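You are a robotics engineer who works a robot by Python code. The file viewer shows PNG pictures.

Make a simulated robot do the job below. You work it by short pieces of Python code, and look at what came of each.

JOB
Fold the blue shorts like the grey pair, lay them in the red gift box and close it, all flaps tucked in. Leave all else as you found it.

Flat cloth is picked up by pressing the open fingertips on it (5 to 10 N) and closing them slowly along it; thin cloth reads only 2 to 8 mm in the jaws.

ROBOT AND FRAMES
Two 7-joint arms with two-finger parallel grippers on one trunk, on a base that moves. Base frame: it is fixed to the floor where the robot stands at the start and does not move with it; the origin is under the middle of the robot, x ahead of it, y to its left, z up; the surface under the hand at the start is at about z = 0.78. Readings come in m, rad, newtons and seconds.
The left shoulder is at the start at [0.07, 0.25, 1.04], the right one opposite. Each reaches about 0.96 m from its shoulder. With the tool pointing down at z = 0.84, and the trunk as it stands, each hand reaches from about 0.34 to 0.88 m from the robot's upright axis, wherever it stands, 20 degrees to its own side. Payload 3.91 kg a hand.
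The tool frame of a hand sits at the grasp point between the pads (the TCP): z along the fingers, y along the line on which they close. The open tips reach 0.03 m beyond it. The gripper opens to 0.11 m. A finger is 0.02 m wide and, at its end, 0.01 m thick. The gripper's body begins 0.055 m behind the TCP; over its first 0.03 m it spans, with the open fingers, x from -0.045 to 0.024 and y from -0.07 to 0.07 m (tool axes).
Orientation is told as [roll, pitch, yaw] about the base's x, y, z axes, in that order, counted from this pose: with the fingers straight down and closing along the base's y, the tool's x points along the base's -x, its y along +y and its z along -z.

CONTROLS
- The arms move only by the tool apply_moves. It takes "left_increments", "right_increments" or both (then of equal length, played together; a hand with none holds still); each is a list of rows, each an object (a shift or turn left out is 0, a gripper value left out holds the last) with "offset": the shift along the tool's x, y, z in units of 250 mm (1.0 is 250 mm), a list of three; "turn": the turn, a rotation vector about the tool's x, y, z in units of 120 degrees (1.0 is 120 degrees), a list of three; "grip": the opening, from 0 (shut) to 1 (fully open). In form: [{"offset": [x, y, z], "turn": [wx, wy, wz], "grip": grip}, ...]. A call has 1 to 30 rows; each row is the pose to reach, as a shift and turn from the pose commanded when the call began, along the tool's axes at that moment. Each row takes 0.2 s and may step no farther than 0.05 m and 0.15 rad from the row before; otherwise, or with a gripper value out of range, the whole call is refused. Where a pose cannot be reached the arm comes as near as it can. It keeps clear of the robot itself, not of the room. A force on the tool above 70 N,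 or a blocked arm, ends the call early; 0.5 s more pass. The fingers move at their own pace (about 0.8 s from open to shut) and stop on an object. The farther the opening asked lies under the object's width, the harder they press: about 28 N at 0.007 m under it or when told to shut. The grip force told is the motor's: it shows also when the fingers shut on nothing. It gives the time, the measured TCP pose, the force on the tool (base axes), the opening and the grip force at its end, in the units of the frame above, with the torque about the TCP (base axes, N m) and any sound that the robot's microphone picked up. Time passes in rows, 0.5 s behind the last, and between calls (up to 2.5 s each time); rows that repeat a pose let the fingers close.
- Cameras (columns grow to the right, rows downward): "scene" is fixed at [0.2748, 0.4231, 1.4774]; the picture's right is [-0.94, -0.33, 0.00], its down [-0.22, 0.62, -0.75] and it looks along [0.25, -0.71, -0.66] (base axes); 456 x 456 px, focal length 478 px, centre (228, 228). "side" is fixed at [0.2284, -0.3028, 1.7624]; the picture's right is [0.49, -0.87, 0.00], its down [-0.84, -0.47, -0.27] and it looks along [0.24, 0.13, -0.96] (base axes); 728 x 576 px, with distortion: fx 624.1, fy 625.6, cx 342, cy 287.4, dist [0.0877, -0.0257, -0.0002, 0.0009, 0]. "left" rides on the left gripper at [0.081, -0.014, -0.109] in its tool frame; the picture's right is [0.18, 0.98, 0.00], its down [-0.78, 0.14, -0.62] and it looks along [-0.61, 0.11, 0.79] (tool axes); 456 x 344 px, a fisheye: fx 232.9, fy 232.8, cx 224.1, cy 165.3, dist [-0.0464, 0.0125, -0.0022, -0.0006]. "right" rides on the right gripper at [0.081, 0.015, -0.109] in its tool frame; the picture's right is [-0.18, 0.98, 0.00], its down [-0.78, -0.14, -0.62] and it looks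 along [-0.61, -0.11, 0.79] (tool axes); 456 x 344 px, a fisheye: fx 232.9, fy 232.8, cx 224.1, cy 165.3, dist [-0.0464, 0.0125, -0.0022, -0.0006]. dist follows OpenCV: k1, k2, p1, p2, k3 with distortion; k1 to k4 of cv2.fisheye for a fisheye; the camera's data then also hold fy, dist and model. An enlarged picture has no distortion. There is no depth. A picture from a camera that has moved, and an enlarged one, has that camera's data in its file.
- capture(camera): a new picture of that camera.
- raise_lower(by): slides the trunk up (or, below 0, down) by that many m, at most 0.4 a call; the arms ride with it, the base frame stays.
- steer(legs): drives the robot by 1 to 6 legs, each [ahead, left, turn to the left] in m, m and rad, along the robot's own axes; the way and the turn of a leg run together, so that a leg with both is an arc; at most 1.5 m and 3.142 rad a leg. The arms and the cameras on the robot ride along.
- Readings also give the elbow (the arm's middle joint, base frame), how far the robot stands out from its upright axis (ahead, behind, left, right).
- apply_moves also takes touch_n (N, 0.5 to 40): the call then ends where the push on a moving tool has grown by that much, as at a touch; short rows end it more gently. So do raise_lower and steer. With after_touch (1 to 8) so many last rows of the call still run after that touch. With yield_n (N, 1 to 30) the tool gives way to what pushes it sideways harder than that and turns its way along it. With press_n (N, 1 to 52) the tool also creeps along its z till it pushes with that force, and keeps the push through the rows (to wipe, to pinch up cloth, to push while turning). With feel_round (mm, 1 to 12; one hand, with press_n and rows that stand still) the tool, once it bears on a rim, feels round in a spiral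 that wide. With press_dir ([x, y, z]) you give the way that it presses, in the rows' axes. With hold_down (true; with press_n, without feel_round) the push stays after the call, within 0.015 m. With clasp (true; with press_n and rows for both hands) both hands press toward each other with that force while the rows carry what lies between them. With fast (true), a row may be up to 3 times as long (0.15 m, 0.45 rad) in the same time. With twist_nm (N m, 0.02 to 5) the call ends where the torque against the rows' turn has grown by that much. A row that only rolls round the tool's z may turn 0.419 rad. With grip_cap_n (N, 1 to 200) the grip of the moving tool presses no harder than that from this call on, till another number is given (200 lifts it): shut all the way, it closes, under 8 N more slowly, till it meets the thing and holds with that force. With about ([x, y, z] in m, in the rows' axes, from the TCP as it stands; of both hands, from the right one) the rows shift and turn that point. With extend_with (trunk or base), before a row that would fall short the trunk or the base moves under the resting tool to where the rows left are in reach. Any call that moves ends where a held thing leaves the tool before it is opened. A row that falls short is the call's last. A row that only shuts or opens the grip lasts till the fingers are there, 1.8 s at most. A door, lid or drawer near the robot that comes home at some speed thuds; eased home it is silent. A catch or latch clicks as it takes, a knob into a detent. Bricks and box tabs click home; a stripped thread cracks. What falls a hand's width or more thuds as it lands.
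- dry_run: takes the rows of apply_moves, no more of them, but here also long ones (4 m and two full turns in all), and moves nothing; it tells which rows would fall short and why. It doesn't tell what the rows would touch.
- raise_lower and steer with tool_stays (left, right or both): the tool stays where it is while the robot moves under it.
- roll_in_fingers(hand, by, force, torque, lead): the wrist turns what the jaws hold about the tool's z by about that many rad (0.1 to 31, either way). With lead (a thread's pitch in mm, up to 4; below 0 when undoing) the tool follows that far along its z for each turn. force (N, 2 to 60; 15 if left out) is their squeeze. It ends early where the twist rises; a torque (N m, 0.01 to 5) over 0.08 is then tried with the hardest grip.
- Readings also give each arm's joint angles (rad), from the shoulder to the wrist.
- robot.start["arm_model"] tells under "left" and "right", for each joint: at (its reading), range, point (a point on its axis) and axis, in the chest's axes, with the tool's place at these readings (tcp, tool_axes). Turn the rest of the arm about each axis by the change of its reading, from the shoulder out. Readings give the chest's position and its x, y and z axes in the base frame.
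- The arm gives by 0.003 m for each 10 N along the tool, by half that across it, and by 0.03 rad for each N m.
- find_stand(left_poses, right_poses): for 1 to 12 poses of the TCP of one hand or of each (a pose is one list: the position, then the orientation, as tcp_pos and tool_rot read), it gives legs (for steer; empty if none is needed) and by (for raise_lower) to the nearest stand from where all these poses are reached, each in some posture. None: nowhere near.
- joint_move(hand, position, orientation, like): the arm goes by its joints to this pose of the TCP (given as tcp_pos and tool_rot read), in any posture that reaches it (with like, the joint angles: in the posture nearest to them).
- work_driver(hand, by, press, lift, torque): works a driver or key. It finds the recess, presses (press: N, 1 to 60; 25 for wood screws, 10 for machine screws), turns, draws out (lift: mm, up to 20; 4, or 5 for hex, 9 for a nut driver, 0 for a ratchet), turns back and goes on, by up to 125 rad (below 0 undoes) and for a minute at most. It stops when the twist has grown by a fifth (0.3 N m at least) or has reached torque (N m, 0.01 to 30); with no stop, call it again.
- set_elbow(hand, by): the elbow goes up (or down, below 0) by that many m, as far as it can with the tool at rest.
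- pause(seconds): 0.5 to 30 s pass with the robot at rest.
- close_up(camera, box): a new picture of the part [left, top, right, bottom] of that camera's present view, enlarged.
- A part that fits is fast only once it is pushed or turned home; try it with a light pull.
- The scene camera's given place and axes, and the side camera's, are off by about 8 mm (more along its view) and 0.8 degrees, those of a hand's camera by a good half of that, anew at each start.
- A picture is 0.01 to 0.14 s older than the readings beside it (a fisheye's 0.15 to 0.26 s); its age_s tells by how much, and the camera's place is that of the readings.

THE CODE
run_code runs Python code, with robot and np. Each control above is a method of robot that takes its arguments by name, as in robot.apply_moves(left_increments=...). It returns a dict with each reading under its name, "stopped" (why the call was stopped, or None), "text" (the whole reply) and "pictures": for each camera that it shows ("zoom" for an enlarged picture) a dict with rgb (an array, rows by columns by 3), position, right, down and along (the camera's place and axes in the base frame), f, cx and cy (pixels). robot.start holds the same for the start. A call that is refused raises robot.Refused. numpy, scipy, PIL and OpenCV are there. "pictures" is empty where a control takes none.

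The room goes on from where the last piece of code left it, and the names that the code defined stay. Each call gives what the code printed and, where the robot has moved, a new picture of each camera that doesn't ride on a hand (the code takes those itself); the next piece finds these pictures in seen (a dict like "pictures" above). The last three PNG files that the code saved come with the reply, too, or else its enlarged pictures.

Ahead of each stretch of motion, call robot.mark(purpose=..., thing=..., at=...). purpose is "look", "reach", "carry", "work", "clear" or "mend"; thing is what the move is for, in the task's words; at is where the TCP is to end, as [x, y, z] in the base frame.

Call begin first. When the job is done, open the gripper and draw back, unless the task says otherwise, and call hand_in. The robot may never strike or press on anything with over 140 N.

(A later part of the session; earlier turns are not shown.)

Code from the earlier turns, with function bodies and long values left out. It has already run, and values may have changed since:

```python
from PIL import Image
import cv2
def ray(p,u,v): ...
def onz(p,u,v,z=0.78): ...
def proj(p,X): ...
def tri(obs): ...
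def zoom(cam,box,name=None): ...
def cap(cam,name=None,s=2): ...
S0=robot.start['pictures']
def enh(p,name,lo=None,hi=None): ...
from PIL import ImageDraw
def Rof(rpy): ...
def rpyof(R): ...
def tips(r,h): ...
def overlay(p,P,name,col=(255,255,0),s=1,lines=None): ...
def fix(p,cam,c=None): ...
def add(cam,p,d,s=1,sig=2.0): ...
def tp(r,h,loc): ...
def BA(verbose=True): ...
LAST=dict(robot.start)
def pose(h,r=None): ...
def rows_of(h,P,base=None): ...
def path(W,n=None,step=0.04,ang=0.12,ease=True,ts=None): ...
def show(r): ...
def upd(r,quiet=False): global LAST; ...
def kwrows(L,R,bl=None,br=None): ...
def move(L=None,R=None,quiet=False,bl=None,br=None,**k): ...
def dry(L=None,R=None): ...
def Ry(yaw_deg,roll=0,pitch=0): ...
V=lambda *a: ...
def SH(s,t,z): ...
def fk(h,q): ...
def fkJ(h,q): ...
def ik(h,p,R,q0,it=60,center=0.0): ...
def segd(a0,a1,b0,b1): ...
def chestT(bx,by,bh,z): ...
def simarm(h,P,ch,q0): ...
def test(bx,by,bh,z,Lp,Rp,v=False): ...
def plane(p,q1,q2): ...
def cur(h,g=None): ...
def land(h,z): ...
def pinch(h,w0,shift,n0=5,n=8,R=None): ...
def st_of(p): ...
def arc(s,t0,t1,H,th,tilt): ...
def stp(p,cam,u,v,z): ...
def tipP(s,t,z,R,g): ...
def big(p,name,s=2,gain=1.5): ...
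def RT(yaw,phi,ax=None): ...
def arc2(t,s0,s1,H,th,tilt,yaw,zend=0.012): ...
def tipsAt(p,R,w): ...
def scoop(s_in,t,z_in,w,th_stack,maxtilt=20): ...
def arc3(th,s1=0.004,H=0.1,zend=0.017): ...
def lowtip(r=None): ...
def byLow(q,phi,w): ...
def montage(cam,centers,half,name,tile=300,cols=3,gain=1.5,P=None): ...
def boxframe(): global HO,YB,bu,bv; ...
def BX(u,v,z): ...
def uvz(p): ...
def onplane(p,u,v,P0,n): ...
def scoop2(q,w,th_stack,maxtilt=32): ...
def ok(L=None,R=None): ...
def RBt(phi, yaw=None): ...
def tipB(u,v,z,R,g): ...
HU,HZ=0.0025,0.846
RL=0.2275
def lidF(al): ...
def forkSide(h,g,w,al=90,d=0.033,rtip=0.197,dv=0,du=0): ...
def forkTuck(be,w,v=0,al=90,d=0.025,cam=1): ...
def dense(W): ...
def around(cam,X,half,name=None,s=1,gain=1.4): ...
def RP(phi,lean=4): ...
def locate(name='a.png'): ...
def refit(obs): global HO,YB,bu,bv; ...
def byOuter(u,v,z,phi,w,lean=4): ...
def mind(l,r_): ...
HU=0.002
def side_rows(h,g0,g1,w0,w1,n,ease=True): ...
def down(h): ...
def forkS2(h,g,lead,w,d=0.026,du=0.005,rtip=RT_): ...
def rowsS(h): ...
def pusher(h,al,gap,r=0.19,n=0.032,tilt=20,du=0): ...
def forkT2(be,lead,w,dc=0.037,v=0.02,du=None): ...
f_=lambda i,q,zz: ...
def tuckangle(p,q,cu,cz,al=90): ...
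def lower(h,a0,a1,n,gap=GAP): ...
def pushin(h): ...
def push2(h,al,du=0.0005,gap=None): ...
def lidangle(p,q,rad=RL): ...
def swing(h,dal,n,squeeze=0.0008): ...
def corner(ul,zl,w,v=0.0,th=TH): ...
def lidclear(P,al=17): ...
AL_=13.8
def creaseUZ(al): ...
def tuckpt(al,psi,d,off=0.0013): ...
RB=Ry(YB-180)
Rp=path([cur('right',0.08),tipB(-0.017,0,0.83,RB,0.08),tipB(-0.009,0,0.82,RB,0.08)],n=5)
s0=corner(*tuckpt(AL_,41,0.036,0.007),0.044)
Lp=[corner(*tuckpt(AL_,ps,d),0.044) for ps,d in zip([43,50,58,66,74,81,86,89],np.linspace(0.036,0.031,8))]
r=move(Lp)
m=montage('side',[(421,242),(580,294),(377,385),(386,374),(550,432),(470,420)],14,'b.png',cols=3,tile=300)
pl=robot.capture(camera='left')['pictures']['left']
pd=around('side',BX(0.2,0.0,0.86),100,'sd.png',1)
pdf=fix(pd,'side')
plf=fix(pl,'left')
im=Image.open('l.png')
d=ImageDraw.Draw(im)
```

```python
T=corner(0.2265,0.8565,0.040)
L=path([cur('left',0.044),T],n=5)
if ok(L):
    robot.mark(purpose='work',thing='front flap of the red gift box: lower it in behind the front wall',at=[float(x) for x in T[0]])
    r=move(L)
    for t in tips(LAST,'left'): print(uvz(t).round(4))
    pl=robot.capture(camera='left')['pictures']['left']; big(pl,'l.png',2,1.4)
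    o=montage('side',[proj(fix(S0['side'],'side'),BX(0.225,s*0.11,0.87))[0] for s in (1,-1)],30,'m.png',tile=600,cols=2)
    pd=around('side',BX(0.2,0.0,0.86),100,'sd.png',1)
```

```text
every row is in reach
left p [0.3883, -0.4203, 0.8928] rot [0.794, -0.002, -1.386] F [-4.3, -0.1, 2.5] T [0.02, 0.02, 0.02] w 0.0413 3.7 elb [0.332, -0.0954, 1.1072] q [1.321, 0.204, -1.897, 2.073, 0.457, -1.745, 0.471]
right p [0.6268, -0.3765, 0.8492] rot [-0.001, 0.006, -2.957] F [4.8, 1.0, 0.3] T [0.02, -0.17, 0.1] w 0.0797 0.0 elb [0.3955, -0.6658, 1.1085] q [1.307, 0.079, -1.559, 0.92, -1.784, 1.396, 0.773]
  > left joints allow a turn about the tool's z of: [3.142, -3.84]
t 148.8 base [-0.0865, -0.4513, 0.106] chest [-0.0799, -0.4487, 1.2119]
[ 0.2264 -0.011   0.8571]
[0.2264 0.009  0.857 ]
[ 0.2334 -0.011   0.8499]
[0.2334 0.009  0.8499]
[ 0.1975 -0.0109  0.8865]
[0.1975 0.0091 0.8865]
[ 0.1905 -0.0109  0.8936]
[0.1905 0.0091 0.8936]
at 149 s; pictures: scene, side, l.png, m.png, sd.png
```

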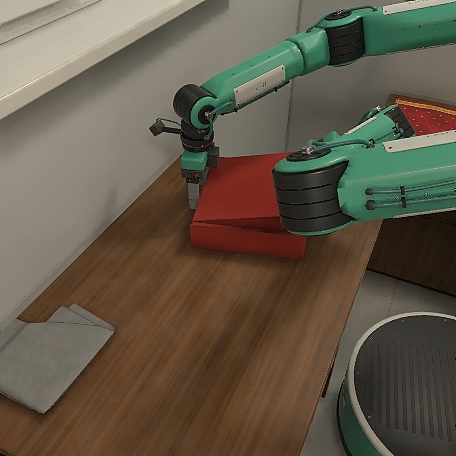

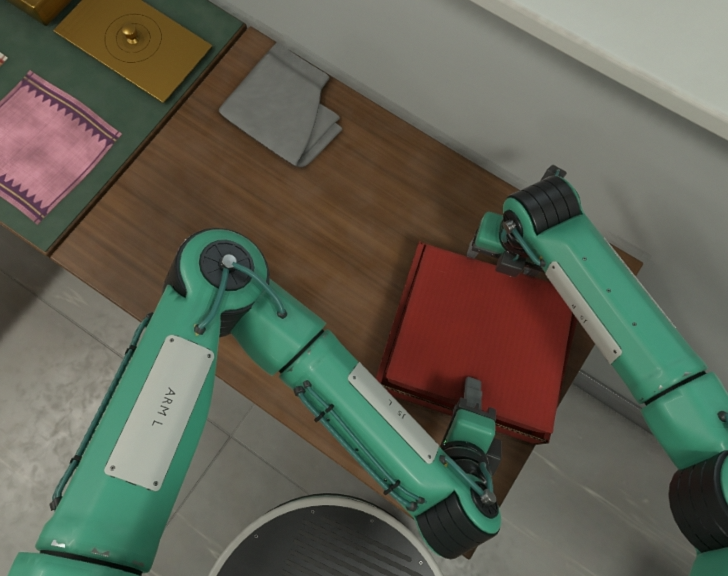

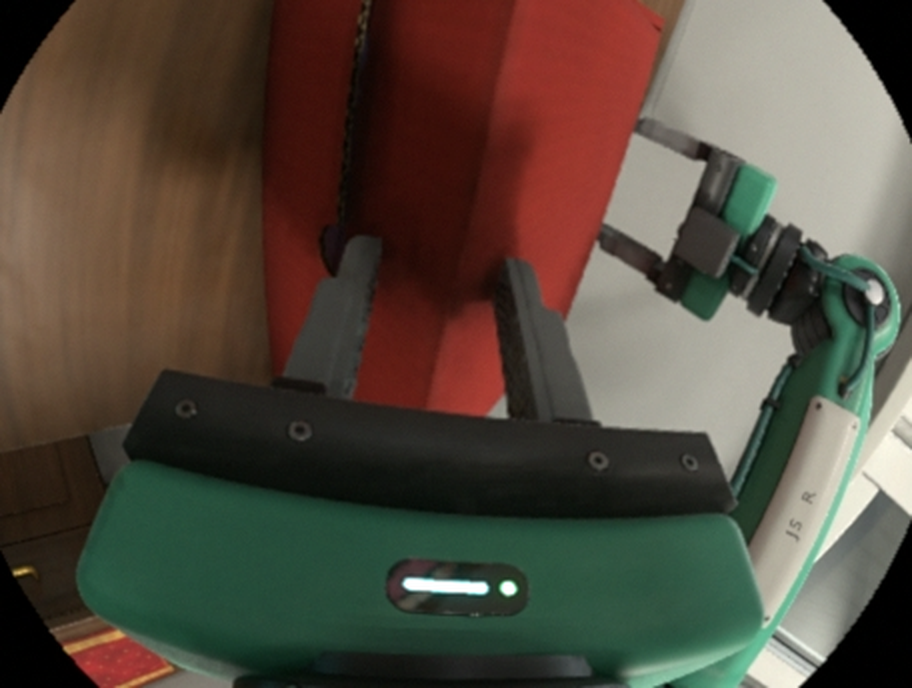

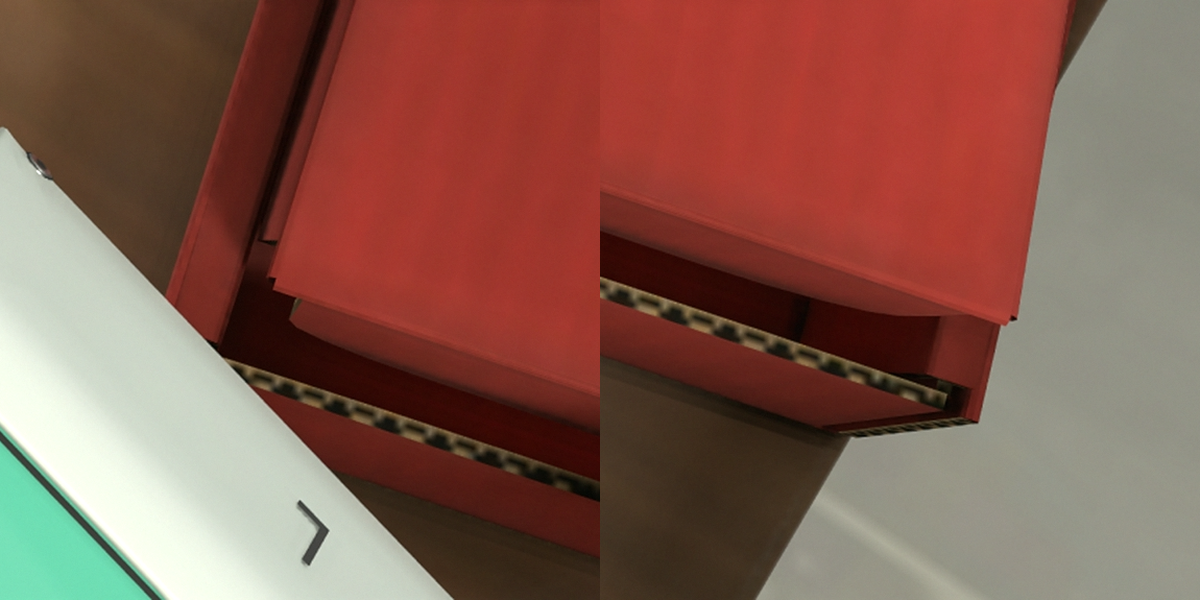

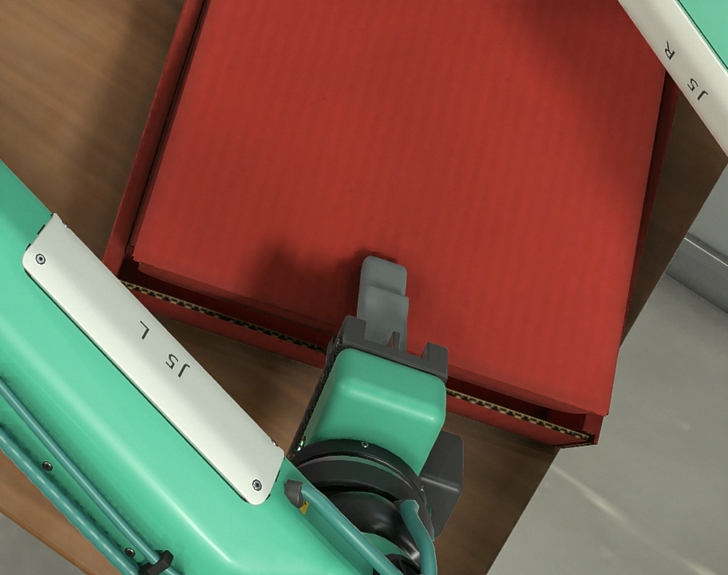

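```python
pdf=fix(pd,'side')
print(lidangle(pdf,(132,257)),lidangle(pdf,(609,415)))
pz=zoom('left',[125,60,245,160]);big(pz,'lz.png',2,2.2)
pzf=fix(pz,'left')
im=Image.open('lz.png');d=ImageDraw.Draw(im)
for al,c in ((11.0,(0,255,255)),):
    cu,cz=creaseUZ(al)
    for u,v in proj(pzf,np.array([BX(cu,v,cz) for v in np.linspace(-0.11,0.11,45)])): d.ellipse([2*u-2,2*v-2,2*u+2,2*v+2],fill=c)
    tu,tz=tuckpt(al,90,0.051);print(tu,tz)
    for u,v in proj(pzf,np.array([BX(tu,v,tz) for v in np.linspace(-0.11,0.11,45)])): d.ellipse([2*u-2,2*v-2,2*u+2,2*v+2],fill=c)
for u,v in proj(pzf,np.array([BX(0.2336,v,0.844) for v in np.linspace(-0.11,0.11,45)])): d.ellipse([2*u-2,2*v-2,2*u+2,2*v+2],fill=(0,255,0))
im.save('lz.png')
```

```text
[(9.7, array([0.2263, 0.1159, 0.8843])), (-28.0, array([0.2028, 0.1124, 0.7392]))] [(10.3, array([ 0.2258, -0.121 ,  0.8867])), (-28.7, array([ 0.2015, -0.165 ,  0.7366]))]
0.22662018423434355 0.8384090464481638
at 149 s; pictures: lz.png
```

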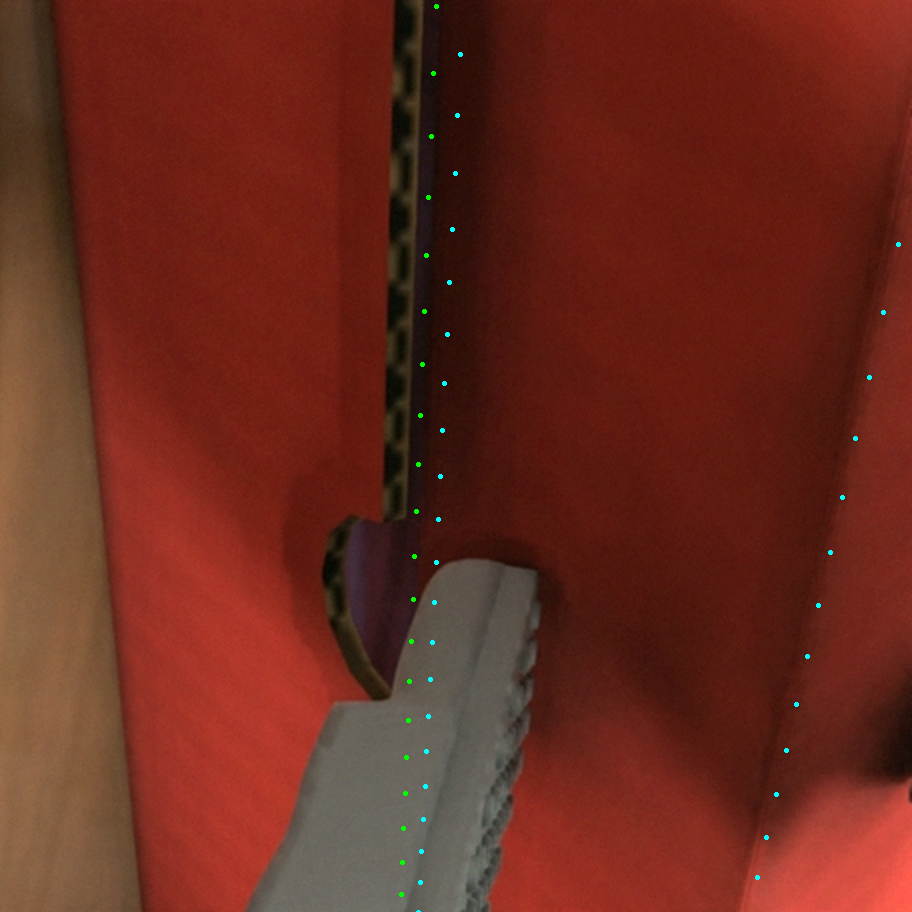

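```python
def upper(u,z,w,v=0.0): return corner(u+0.7071*w,z-0.7071*w,w,v)
W1=upper(0.2065,0.879,0.064,-0.001);W2=upper(0.209,0.8465,0.064,-0.001)
L=path([cur('left',0.040),W1],n=3,ease=False)
dn=path([W1,W2],n=8,ease=False)
fr=[0.17,0.35,0.53,0.69,0.82,0.91,0.97,1.0]
L+=[(W1[0]+(W2[0]-W1[0])*f,W2[1],0.064) for f in fr]
if ok(L):
    robot.mark(purpose='work',thing='lid of the red gift box: press it shut with the flaps inside',at=[float(x) for x in W2[0]])
    r=move(L,touch_n=14)
    print(r['stopped'],[l for l in r['text'].split('\n') if 'sound' in l.lower() or 'click' in l.lower()])
    for t in tips(LAST,'left'): print(uvz(t).round(4))
    pl=robot.capture(camera='left')['pictures']['left']; big(pl,'l.png',2,1.4)
    o=montage('side',[proj(fix(S0['side'],'side'),BX(0.225,s*0.11,0.85))[0] for s in (1,-1)],30,'m.png',tile=600,cols=2)
    ps=around('scene',BX(0.12,0.06,0.84),75,'sc.png',2)
```

```text
every row is in reach
left p [0.3701, -0.4226, 0.8453] rot [0.792, 0.001, -1.387] F [0.1, 0.4, 3.5] T [0.01, -0.16, 0.02] w 0.065 0.6 elb [0.3244, -0.1034, 1.0779] q [1.248, 0.18, -1.97, 2.032, 0.377, -1.731, 0.522]
right p [0.6247, -0.3765, 0.8506] rot [-0.001, 0.002, -2.959] F [0.3, 1.1, 0.0] T [-0.02, 0.01, -0.03] w 0.0797 0.1 elb [0.3955, -0.6662, 1.1081] q [1.307, 0.079, -1.557, 0.918, -1.78, 1.401, 0.773]
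  > left joints allow a turn about the tool's z of: [4.189, -3.84]
t 151.7 base [-0.0865, -0.4513, 0.106] chest [-0.08, -0.4488, 1.2114]
None []
[ 0.2531 -0.0098  0.8011]
[0.2531 0.0102 0.8011]
[ 0.2602 -0.0098  0.794 ]
[0.2601 0.0102 0.794 ]
[ 0.2075 -0.0099  0.8473]
[0.2075 0.0101 0.8474]
[ 0.2004 -0.0099  0.8545]
[0.2004 0.0101 0.8545]
at 152 s; pictures: scene, side, l.png, m.png, sc.png
```

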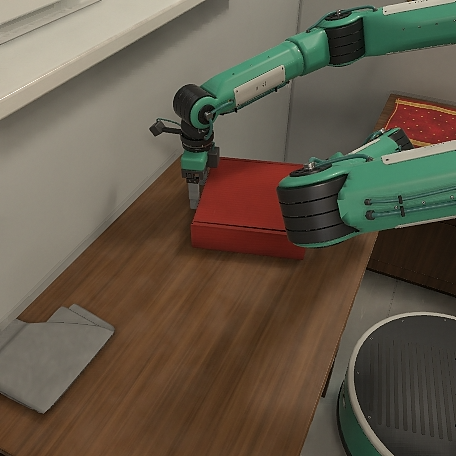

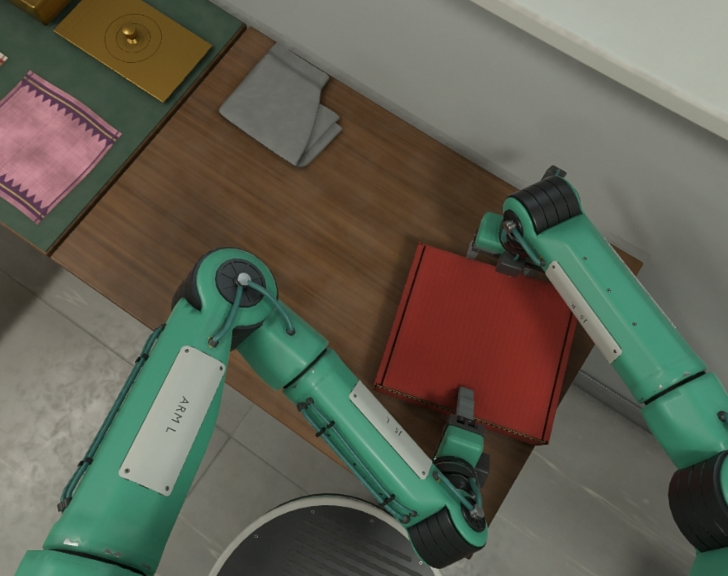

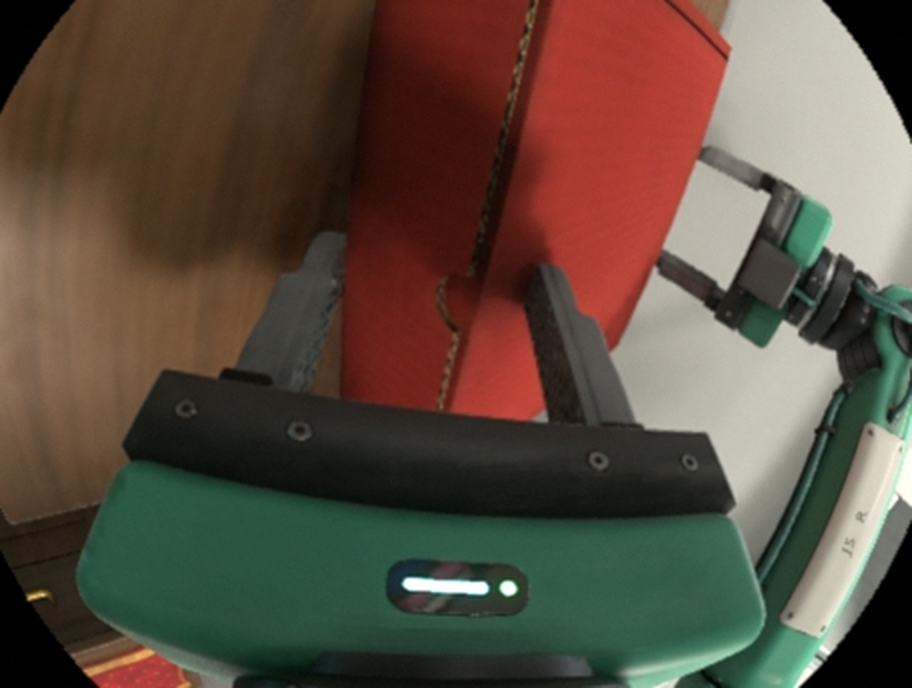

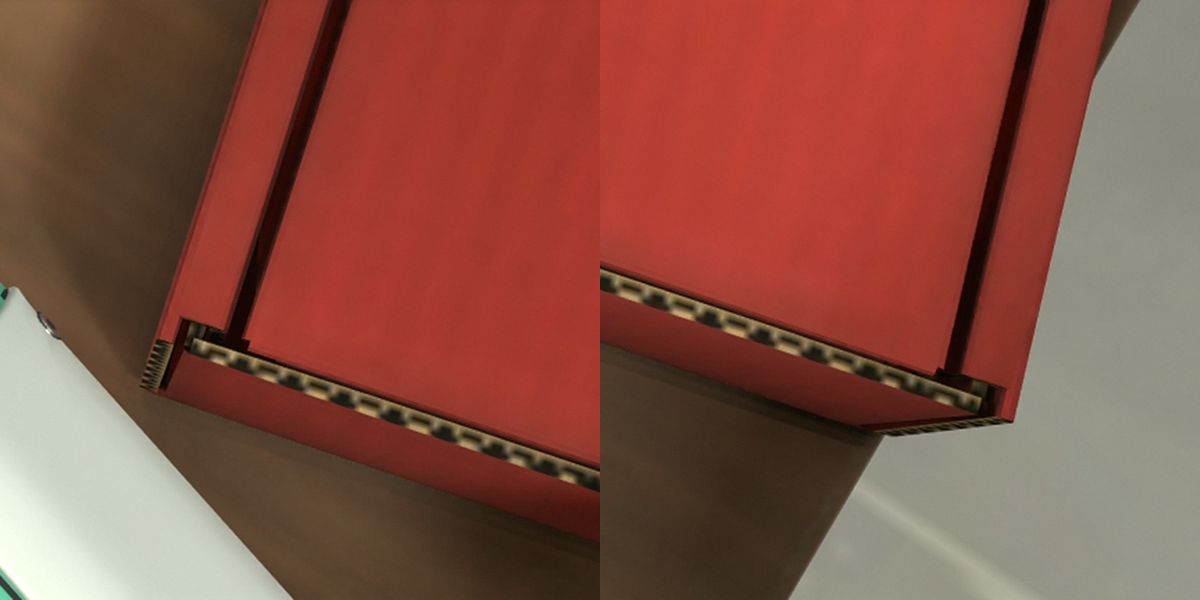

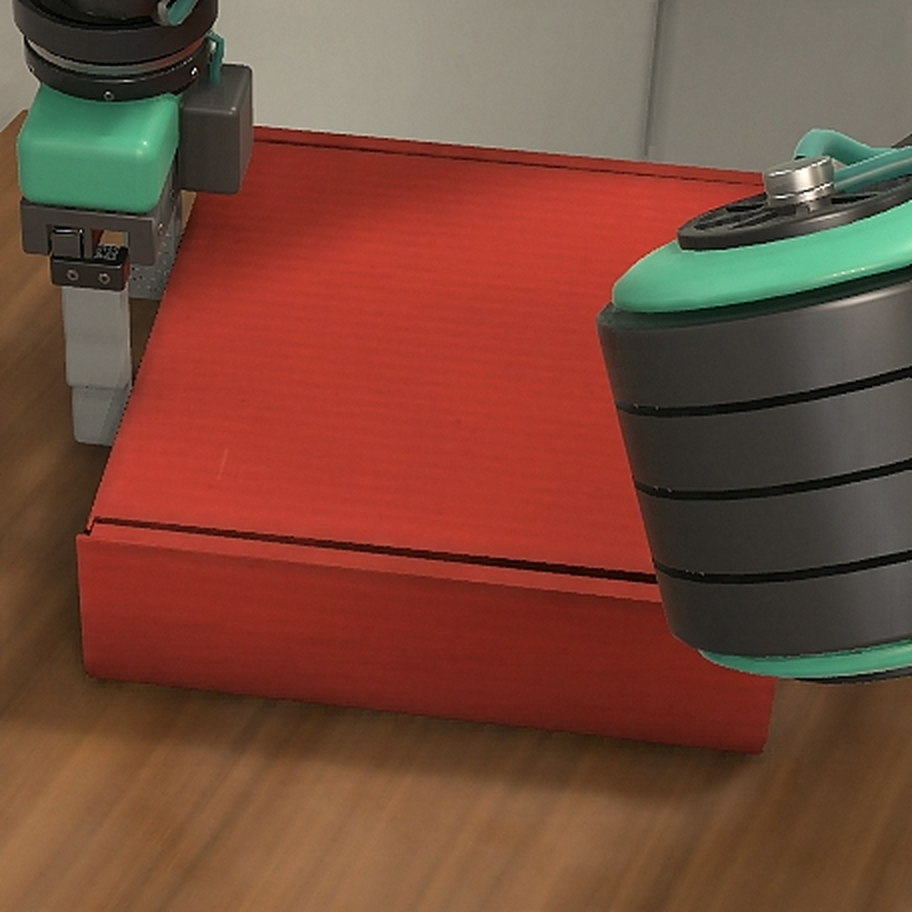

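```python
pz=zoom('left',[190,60,310,200]);big(pz,'lz.png',2,1.8)
o2=montage('scene',[proj(fix(S0['scene'],'scene'),BX(u,v,0.845))[0] for u,v in ((0.02,0.12),(0.17,0.12),(0.05,-0.12),(0.17,-0.12))],20,'m2.png',tile=450,cols=2,gain=1.7)
pr=robot.capture(camera='right')['pictures']['right']; big(pr,'r.png',2,1.4)
```

```text
at 152 s; pictures: lz.png, m2.png, r.png
```

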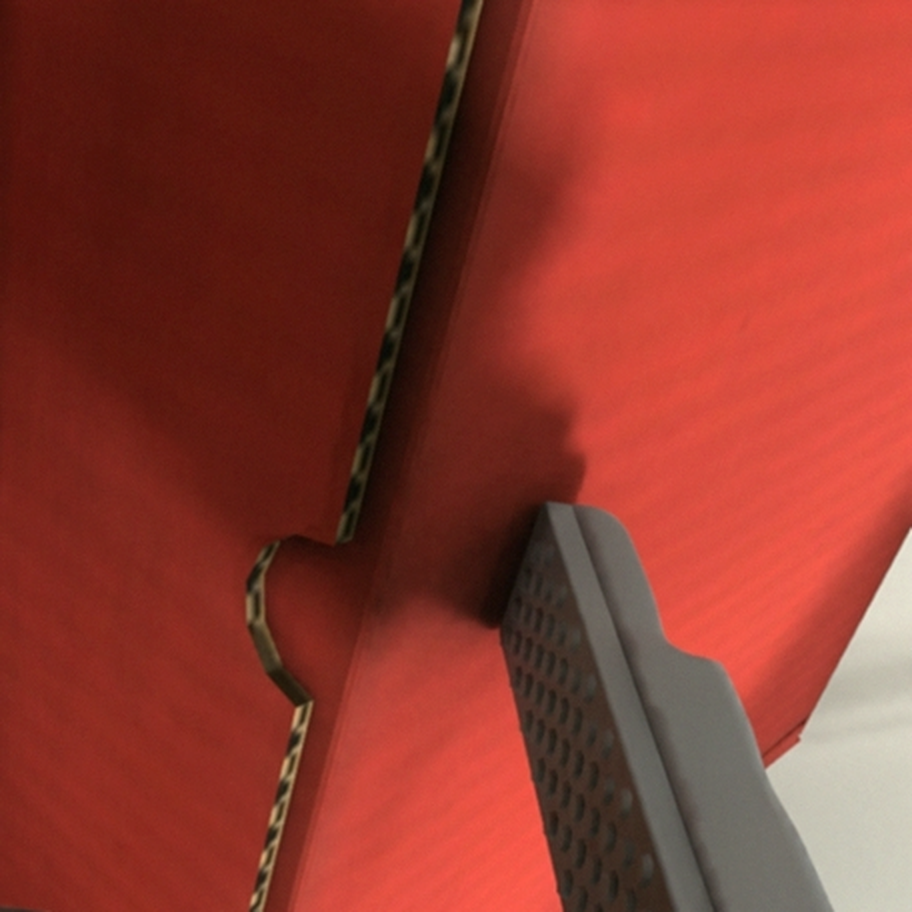

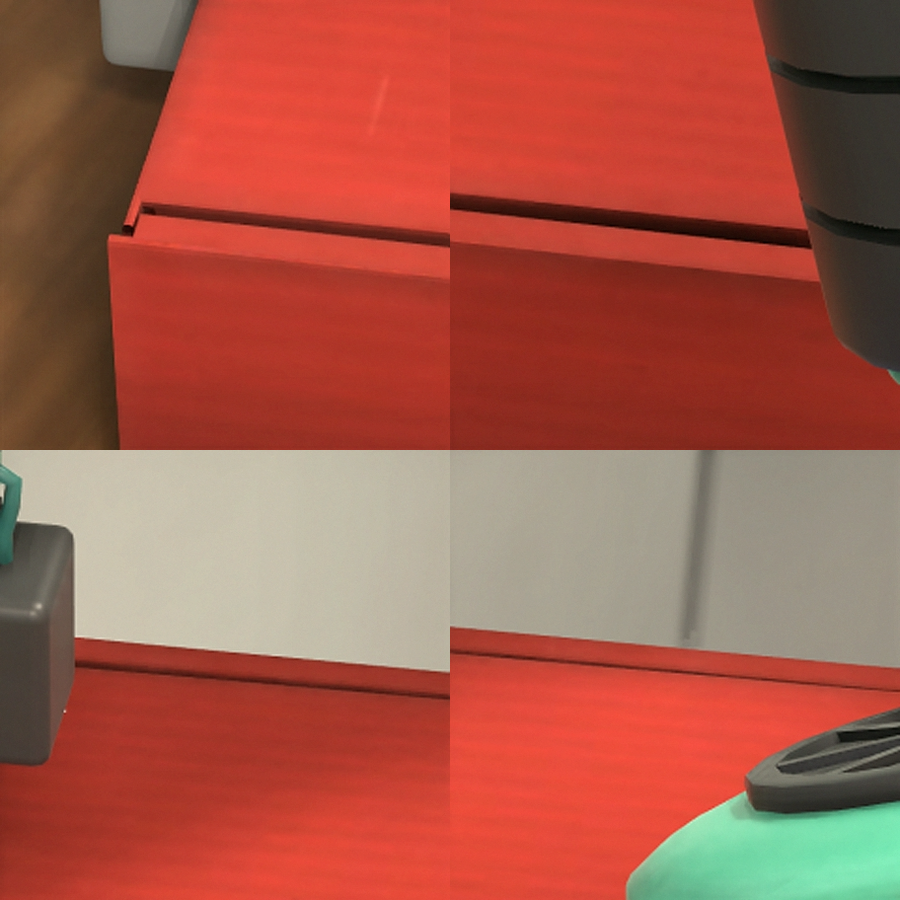

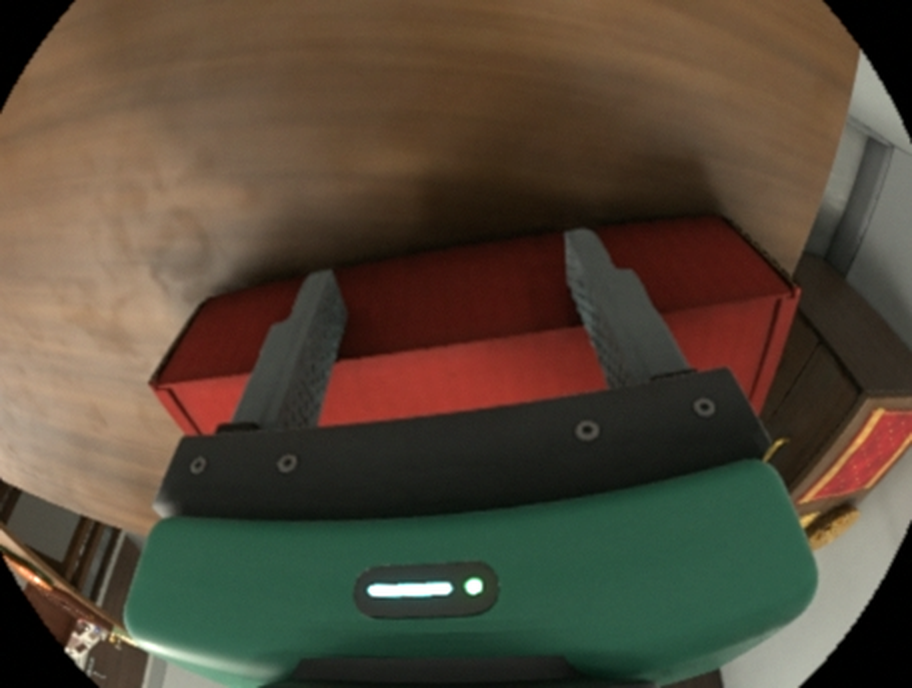

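```python
p0,R0_=pose('left')
L=[(p0-V(0,0,d),R0_,0.064) for d in (0.0015,0.003,0.004,0.0048)]
robot.mark(purpose='work',thing='lid of the red gift box: press it home flush',at=[float(x) for x in L[-1][0]])
r=move(L,touch_n=7)
print(r['stopped'],[l for l in r['text'].split('\n') if 'sound' in l.lower() or 'click' in l.lower()])
for t in tips(LAST,'left')[[2,4]]: print(uvz(t).round(4))
pz=zoom('left',[190,60,310,200]);big(pz,'lz.png',2,1.8)
o2=montage('scene',[proj(fix(S0['scene'],'scene'),BX(u,v,0.845))[0] for u,v in ((0.02,0.12),(0.17,0.12),(0.05,-0.12),(0.17,-0.12))],20,'m2.png',tile=450,cols=2,gain=1.7)
```

```text
left p [0.3712, -0.4245, 0.8409] rot [0.79, -0.001, -1.386] F [-2.0, 0.8, 2.9] T [0.04, -0.12, 0.0] w 0.0647 0.0 elb [0.3239, -0.103, 1.0786] q [1.243, 0.178, -1.976, 2.025, 0.37, -1.726, 0.524]
right p [0.6246, -0.3765, 0.8507] rot [-0.001, 0.002, -2.959] F [0.8, 0.2, -0.1] T [-0.03, 0.01, -0.02] w 0.0797 0.0 elb [0.3955, -0.6662, 1.1081] q [1.307, 0.079, -1.557, 0.916, -1.78, 1.401, 0.773]
  > left joints allow a turn about the tool's z of: [4.189, -3.84]
t 152.8 base [-0.0865, -0.4513, 0.106] chest [-0.0803, -0.4488, 1.2114]
None []
[ 0.2594 -0.0119  0.7897]
[ 0.2068 -0.0119  0.8428]
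at 153 s; pictures: scene, side, lz.png, m2.png
```

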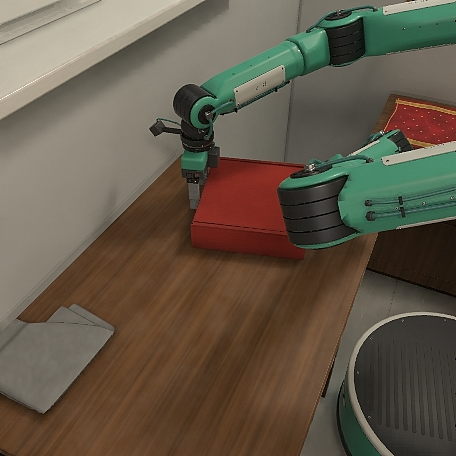

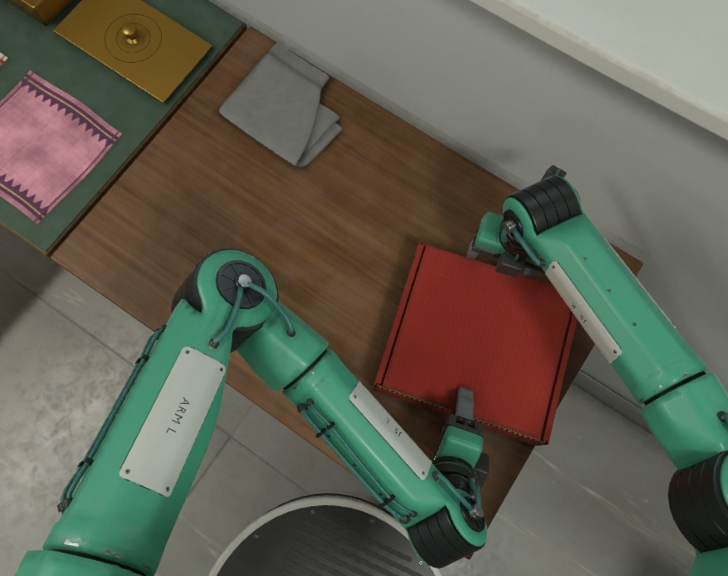

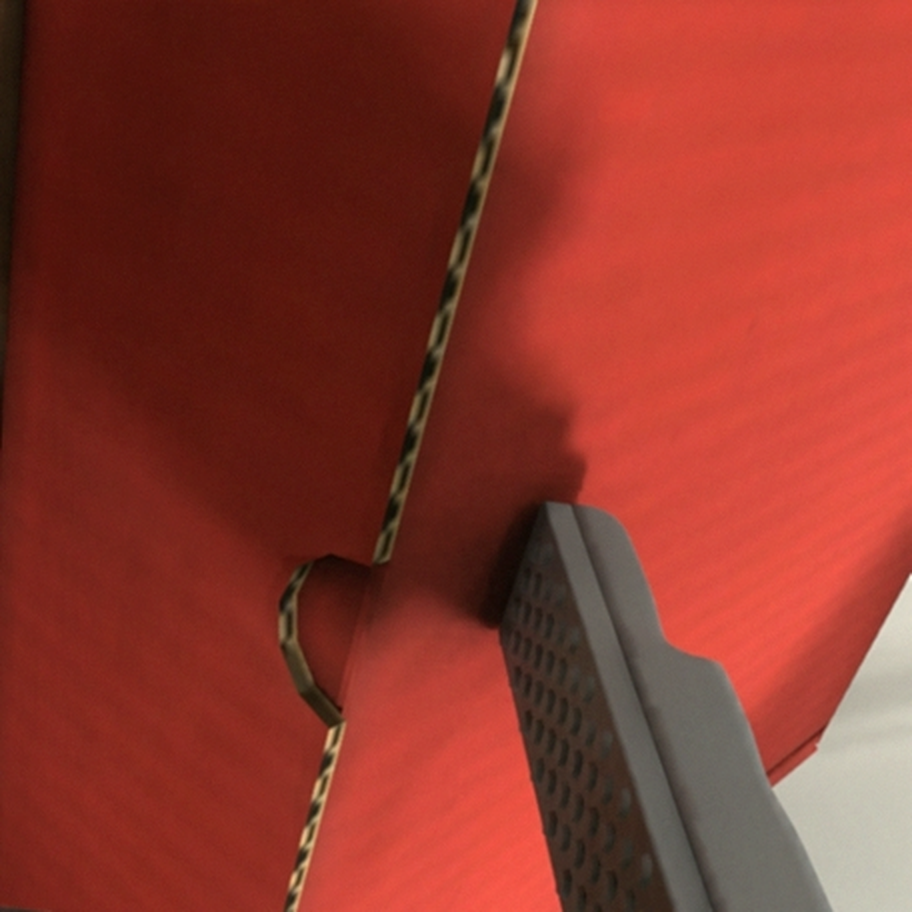

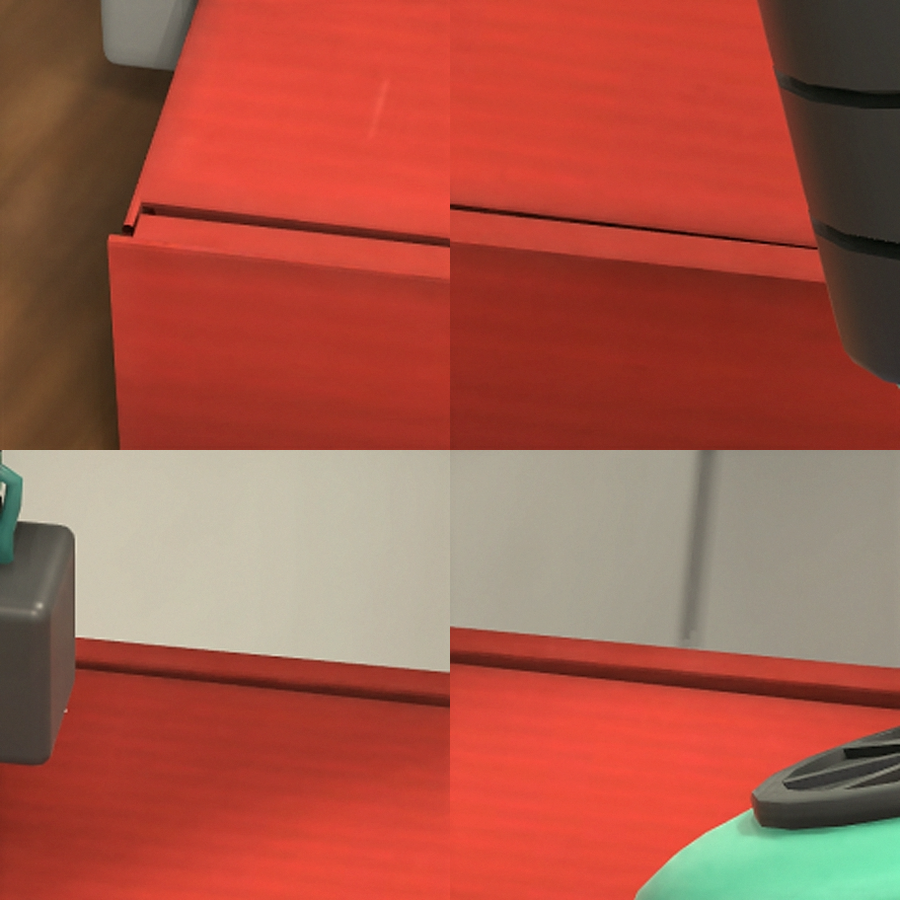

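```python
pL,RL_=pose('left');pR,RR_=pose('right')
WL=[(pL,RL_,0.064),(pL+V(0,0,0.04)+bu*0.008,RL_,0.068),(pL+V(0,0,0.16)+bu*0.025+bv*0.05,RL_,0.11)]
WR=[(pR,RR_,0.08),(pR+V(0,0,0.05)-bu*0.002,RR_,0.088),(pR+V(0,0,0.16)+bu*0.055-bv*0.05,RR_,0.11)]
L=path(WL,n=8,ts=[0,0.36,1]);R=path(WR,n=8,ts=[0,0.36,1])
for a,b in zip(L,R): print(uvz(a[0]).round(3),round(a[2],3),uvz(b[0]).round(3),round(b[2],3))
print(ok(L,R))
```

```text
[ 0.252 -0.002  0.848] 0.065 [-0.008 -0.001  0.861] 0.082
[ 0.255 -0.003  0.861] 0.066 [-0.009 -0.001  0.877] 0.084
[ 0.258 -0.002  0.879] 0.068 [-0.009 -0.001  0.898] 0.088
[0.263 0.002 0.902] 0.077 [-0.006 -0.004  0.923] 0.093
[0.267 0.011 0.929] 0.088 [ 0.005 -0.014  0.949] 0.098
[0.27  0.025 0.957] 0.097 [ 0.021 -0.028  0.974] 0.103
[0.274 0.038 0.982] 0.105 [ 0.036 -0.041  0.996] 0.107
[0.276 0.048 1.001] 0.11 [ 0.048 -0.051  1.011] 0.11
every row is in reach
True
at 153 s; pictures: scene, side
```

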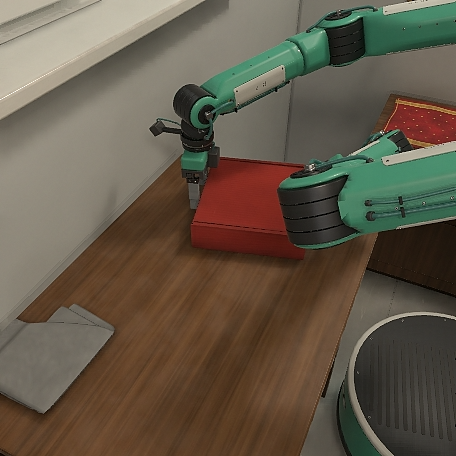

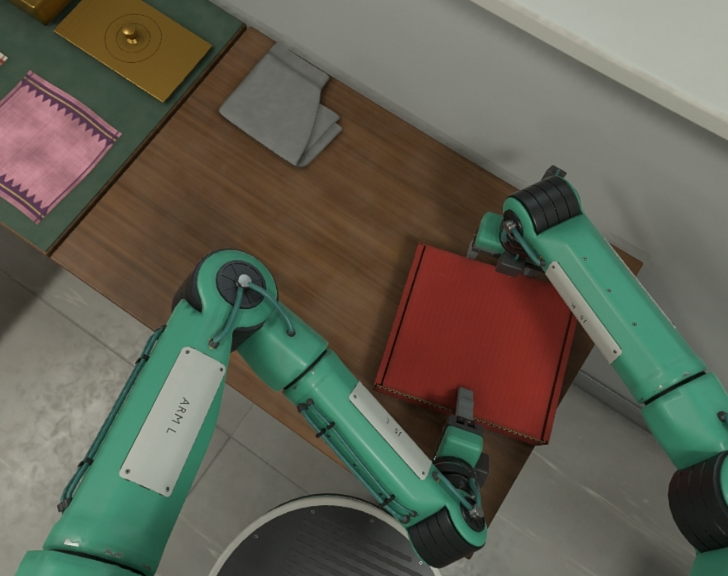

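```python
robot.mark(purpose='clear',thing='red gift box, closed: let go and draw both hands back',at=[float(x) for x in L[-1][0]])
r=move(L,R)
print(r['stopped'],[l for l in r['text'].split('\n') if 'sound' in l.lower() or 'click' in l.lower()])
pl=robot.capture(camera='left')['pictures']['left']; big(pl,'l.png',2,1.4)
ps=around('scene',BX(0.12,0.03,0.83),75,'sc.png',2)
pd=around('side',BX(0.12,0.0,0.845),125,'sd.png',1)
```

```text
left p [0.3367, -0.3788, 0.9998] rot [0.786, 0.003, -1.388] F [-0.3, -0.1, 0.8] T [-0.01, -0.02, -0.01] w 0.1096 0.0 elb [0.3401, -0.0713, 1.2207] q [1.618, 0.257, -1.857, 2.37, 0.771, -1.833, 0.623]
right p [0.5815, -0.4355, 1.0105] rot [0.001, 0.002, -2.959] F [-0.3, -0.5, 0.6] T [0.03, 0.0, -0.02] w 0.11 0.1 elb [0.403, -0.7616, 1.1801] q [1.494, 0.33, -1.464, 1.372, -1.663, 1.634, 0.953]
  > left joints allow a turn about the tool's z of: [3.665, -2.618]
  > right joints allow a turn about the tool's z of: [2.094, -3.84]
t 154.8 base [-0.0865, -0.4513, 0.106] chest [-0.0808, -0.4498, 1.2071]
None []
at 155 s; pictures: scene, side, l.png, sc.png, sd.png
```

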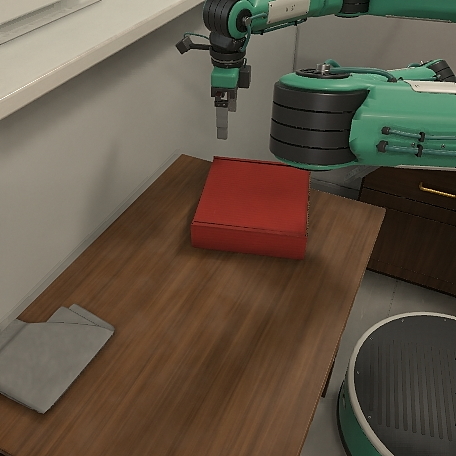

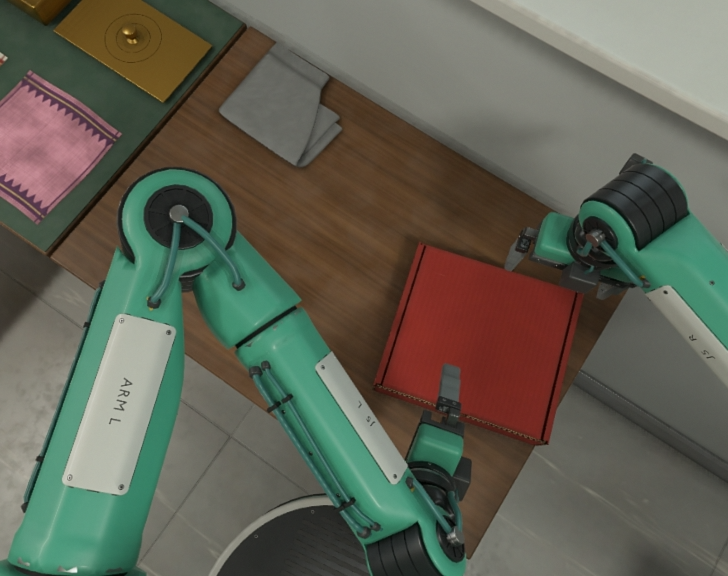

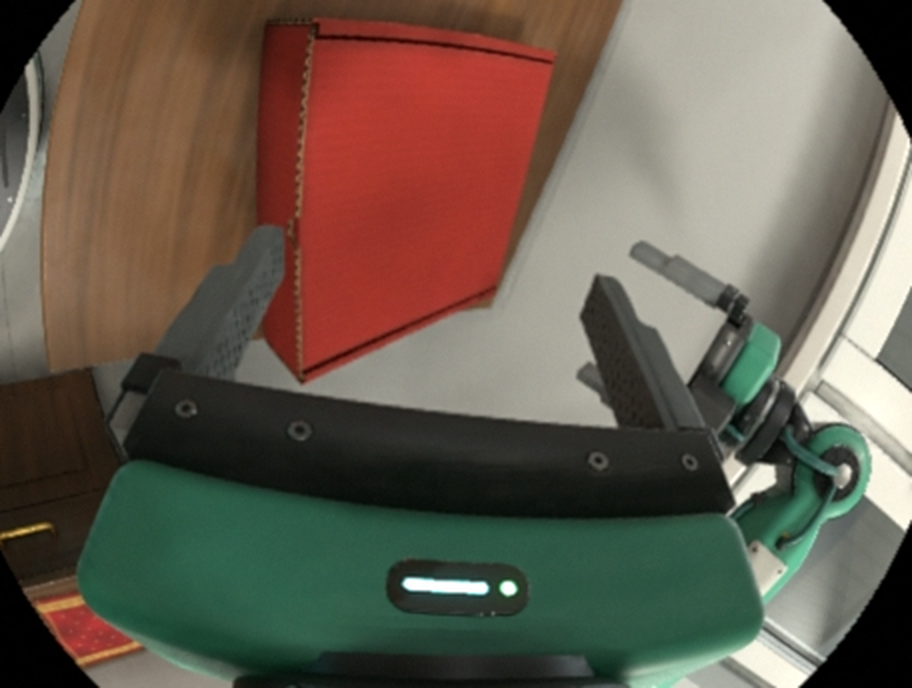

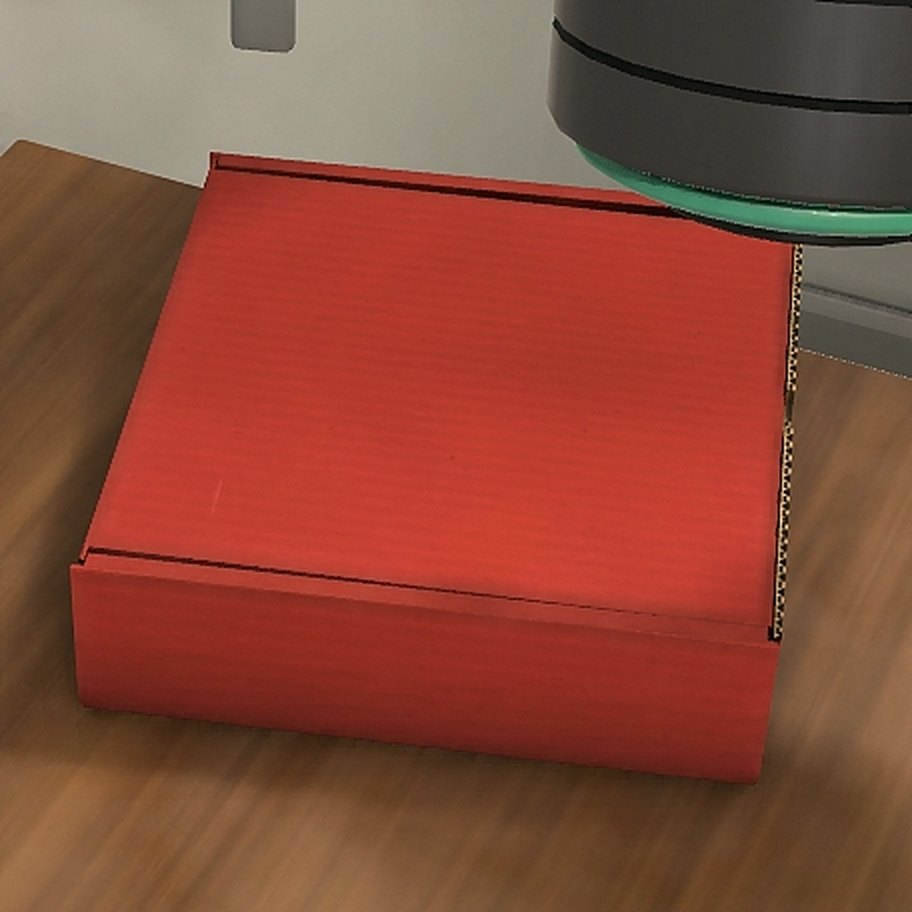

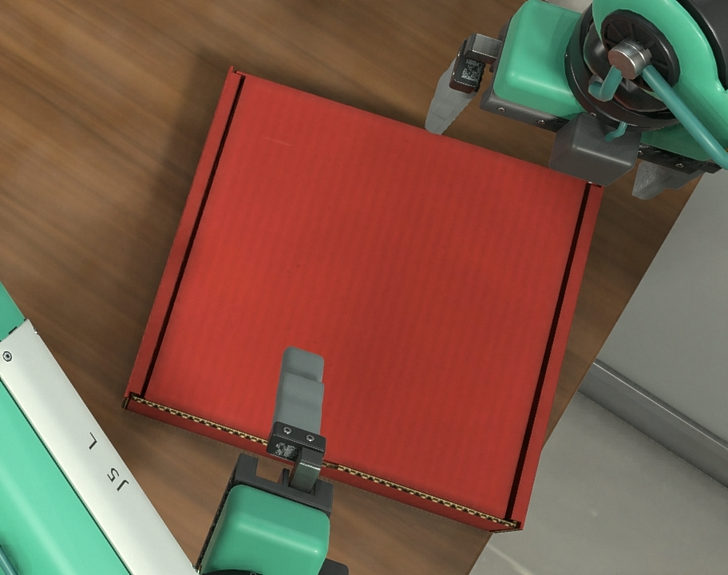

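```python
ps2=around('scene',BX(0.12,0.03,0.83),75,'sc.png',2)
a=cv2.GaussianBlur(ps['rgb'].astype(np.float32),(0,0),1.5);b=cv2.GaussianBlur(ps2['rgb'].astype(np.float32),(0,0),1.5)
print('max change in box picture',np.abs(a-b).max(),np.abs(a-b).mean())
n_side=robot.capture(camera='side')['pictures']['side'];n_sc=robot.capture(camera='scene')['pictures']['scene']
st=robot.start['pictures']
M=Image.new('RGB',(1456,576));M.paste(Image.fromarray(st['side']['rgb']),(0,0));M.paste(Image.fromarray(n_side['rgb']),(728,0));M.save('cmp.png')
M=Image.new('RGB',(912,456));M.paste(Image.fromarray(st['scene']['rgb']),(0,0));M.paste(Image.fromarray(n_sc['rgb']),(456,0));M.save('cmp2.png')
pdf=fix(pd,'side')
cs=np.array([onz(pdf,u,v,0.845) if True else 0 for u,v in ((233,67),(126,398),(523,529),(603,186))])
print(cs.round(4),cs.mean(0))
y0=np.radians(8.13);c0=np.array([0.5838,-0.3756])-0.1175*np.array([np.cos(y0),np.sin(y0)])
print('box centre shift',np.linalg.norm(cs.mean(0)[:2]-c0))
```

```text
max change in box picture 1.6307373 0.2617114
[[ 0.5933 -0.2521  0.845 ]
 [ 0.3606 -0.2951  0.845 ]
 [ 0.4096 -0.5485  0.845 ]
 [ 0.6386 -0.5048  0.845 ]] [ 0.5005 -0.4001  0.845 ]
box centre shift 0.033992493107259415
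at 155 s; pictures: sc.png, cmp.png, cmp2.png
```

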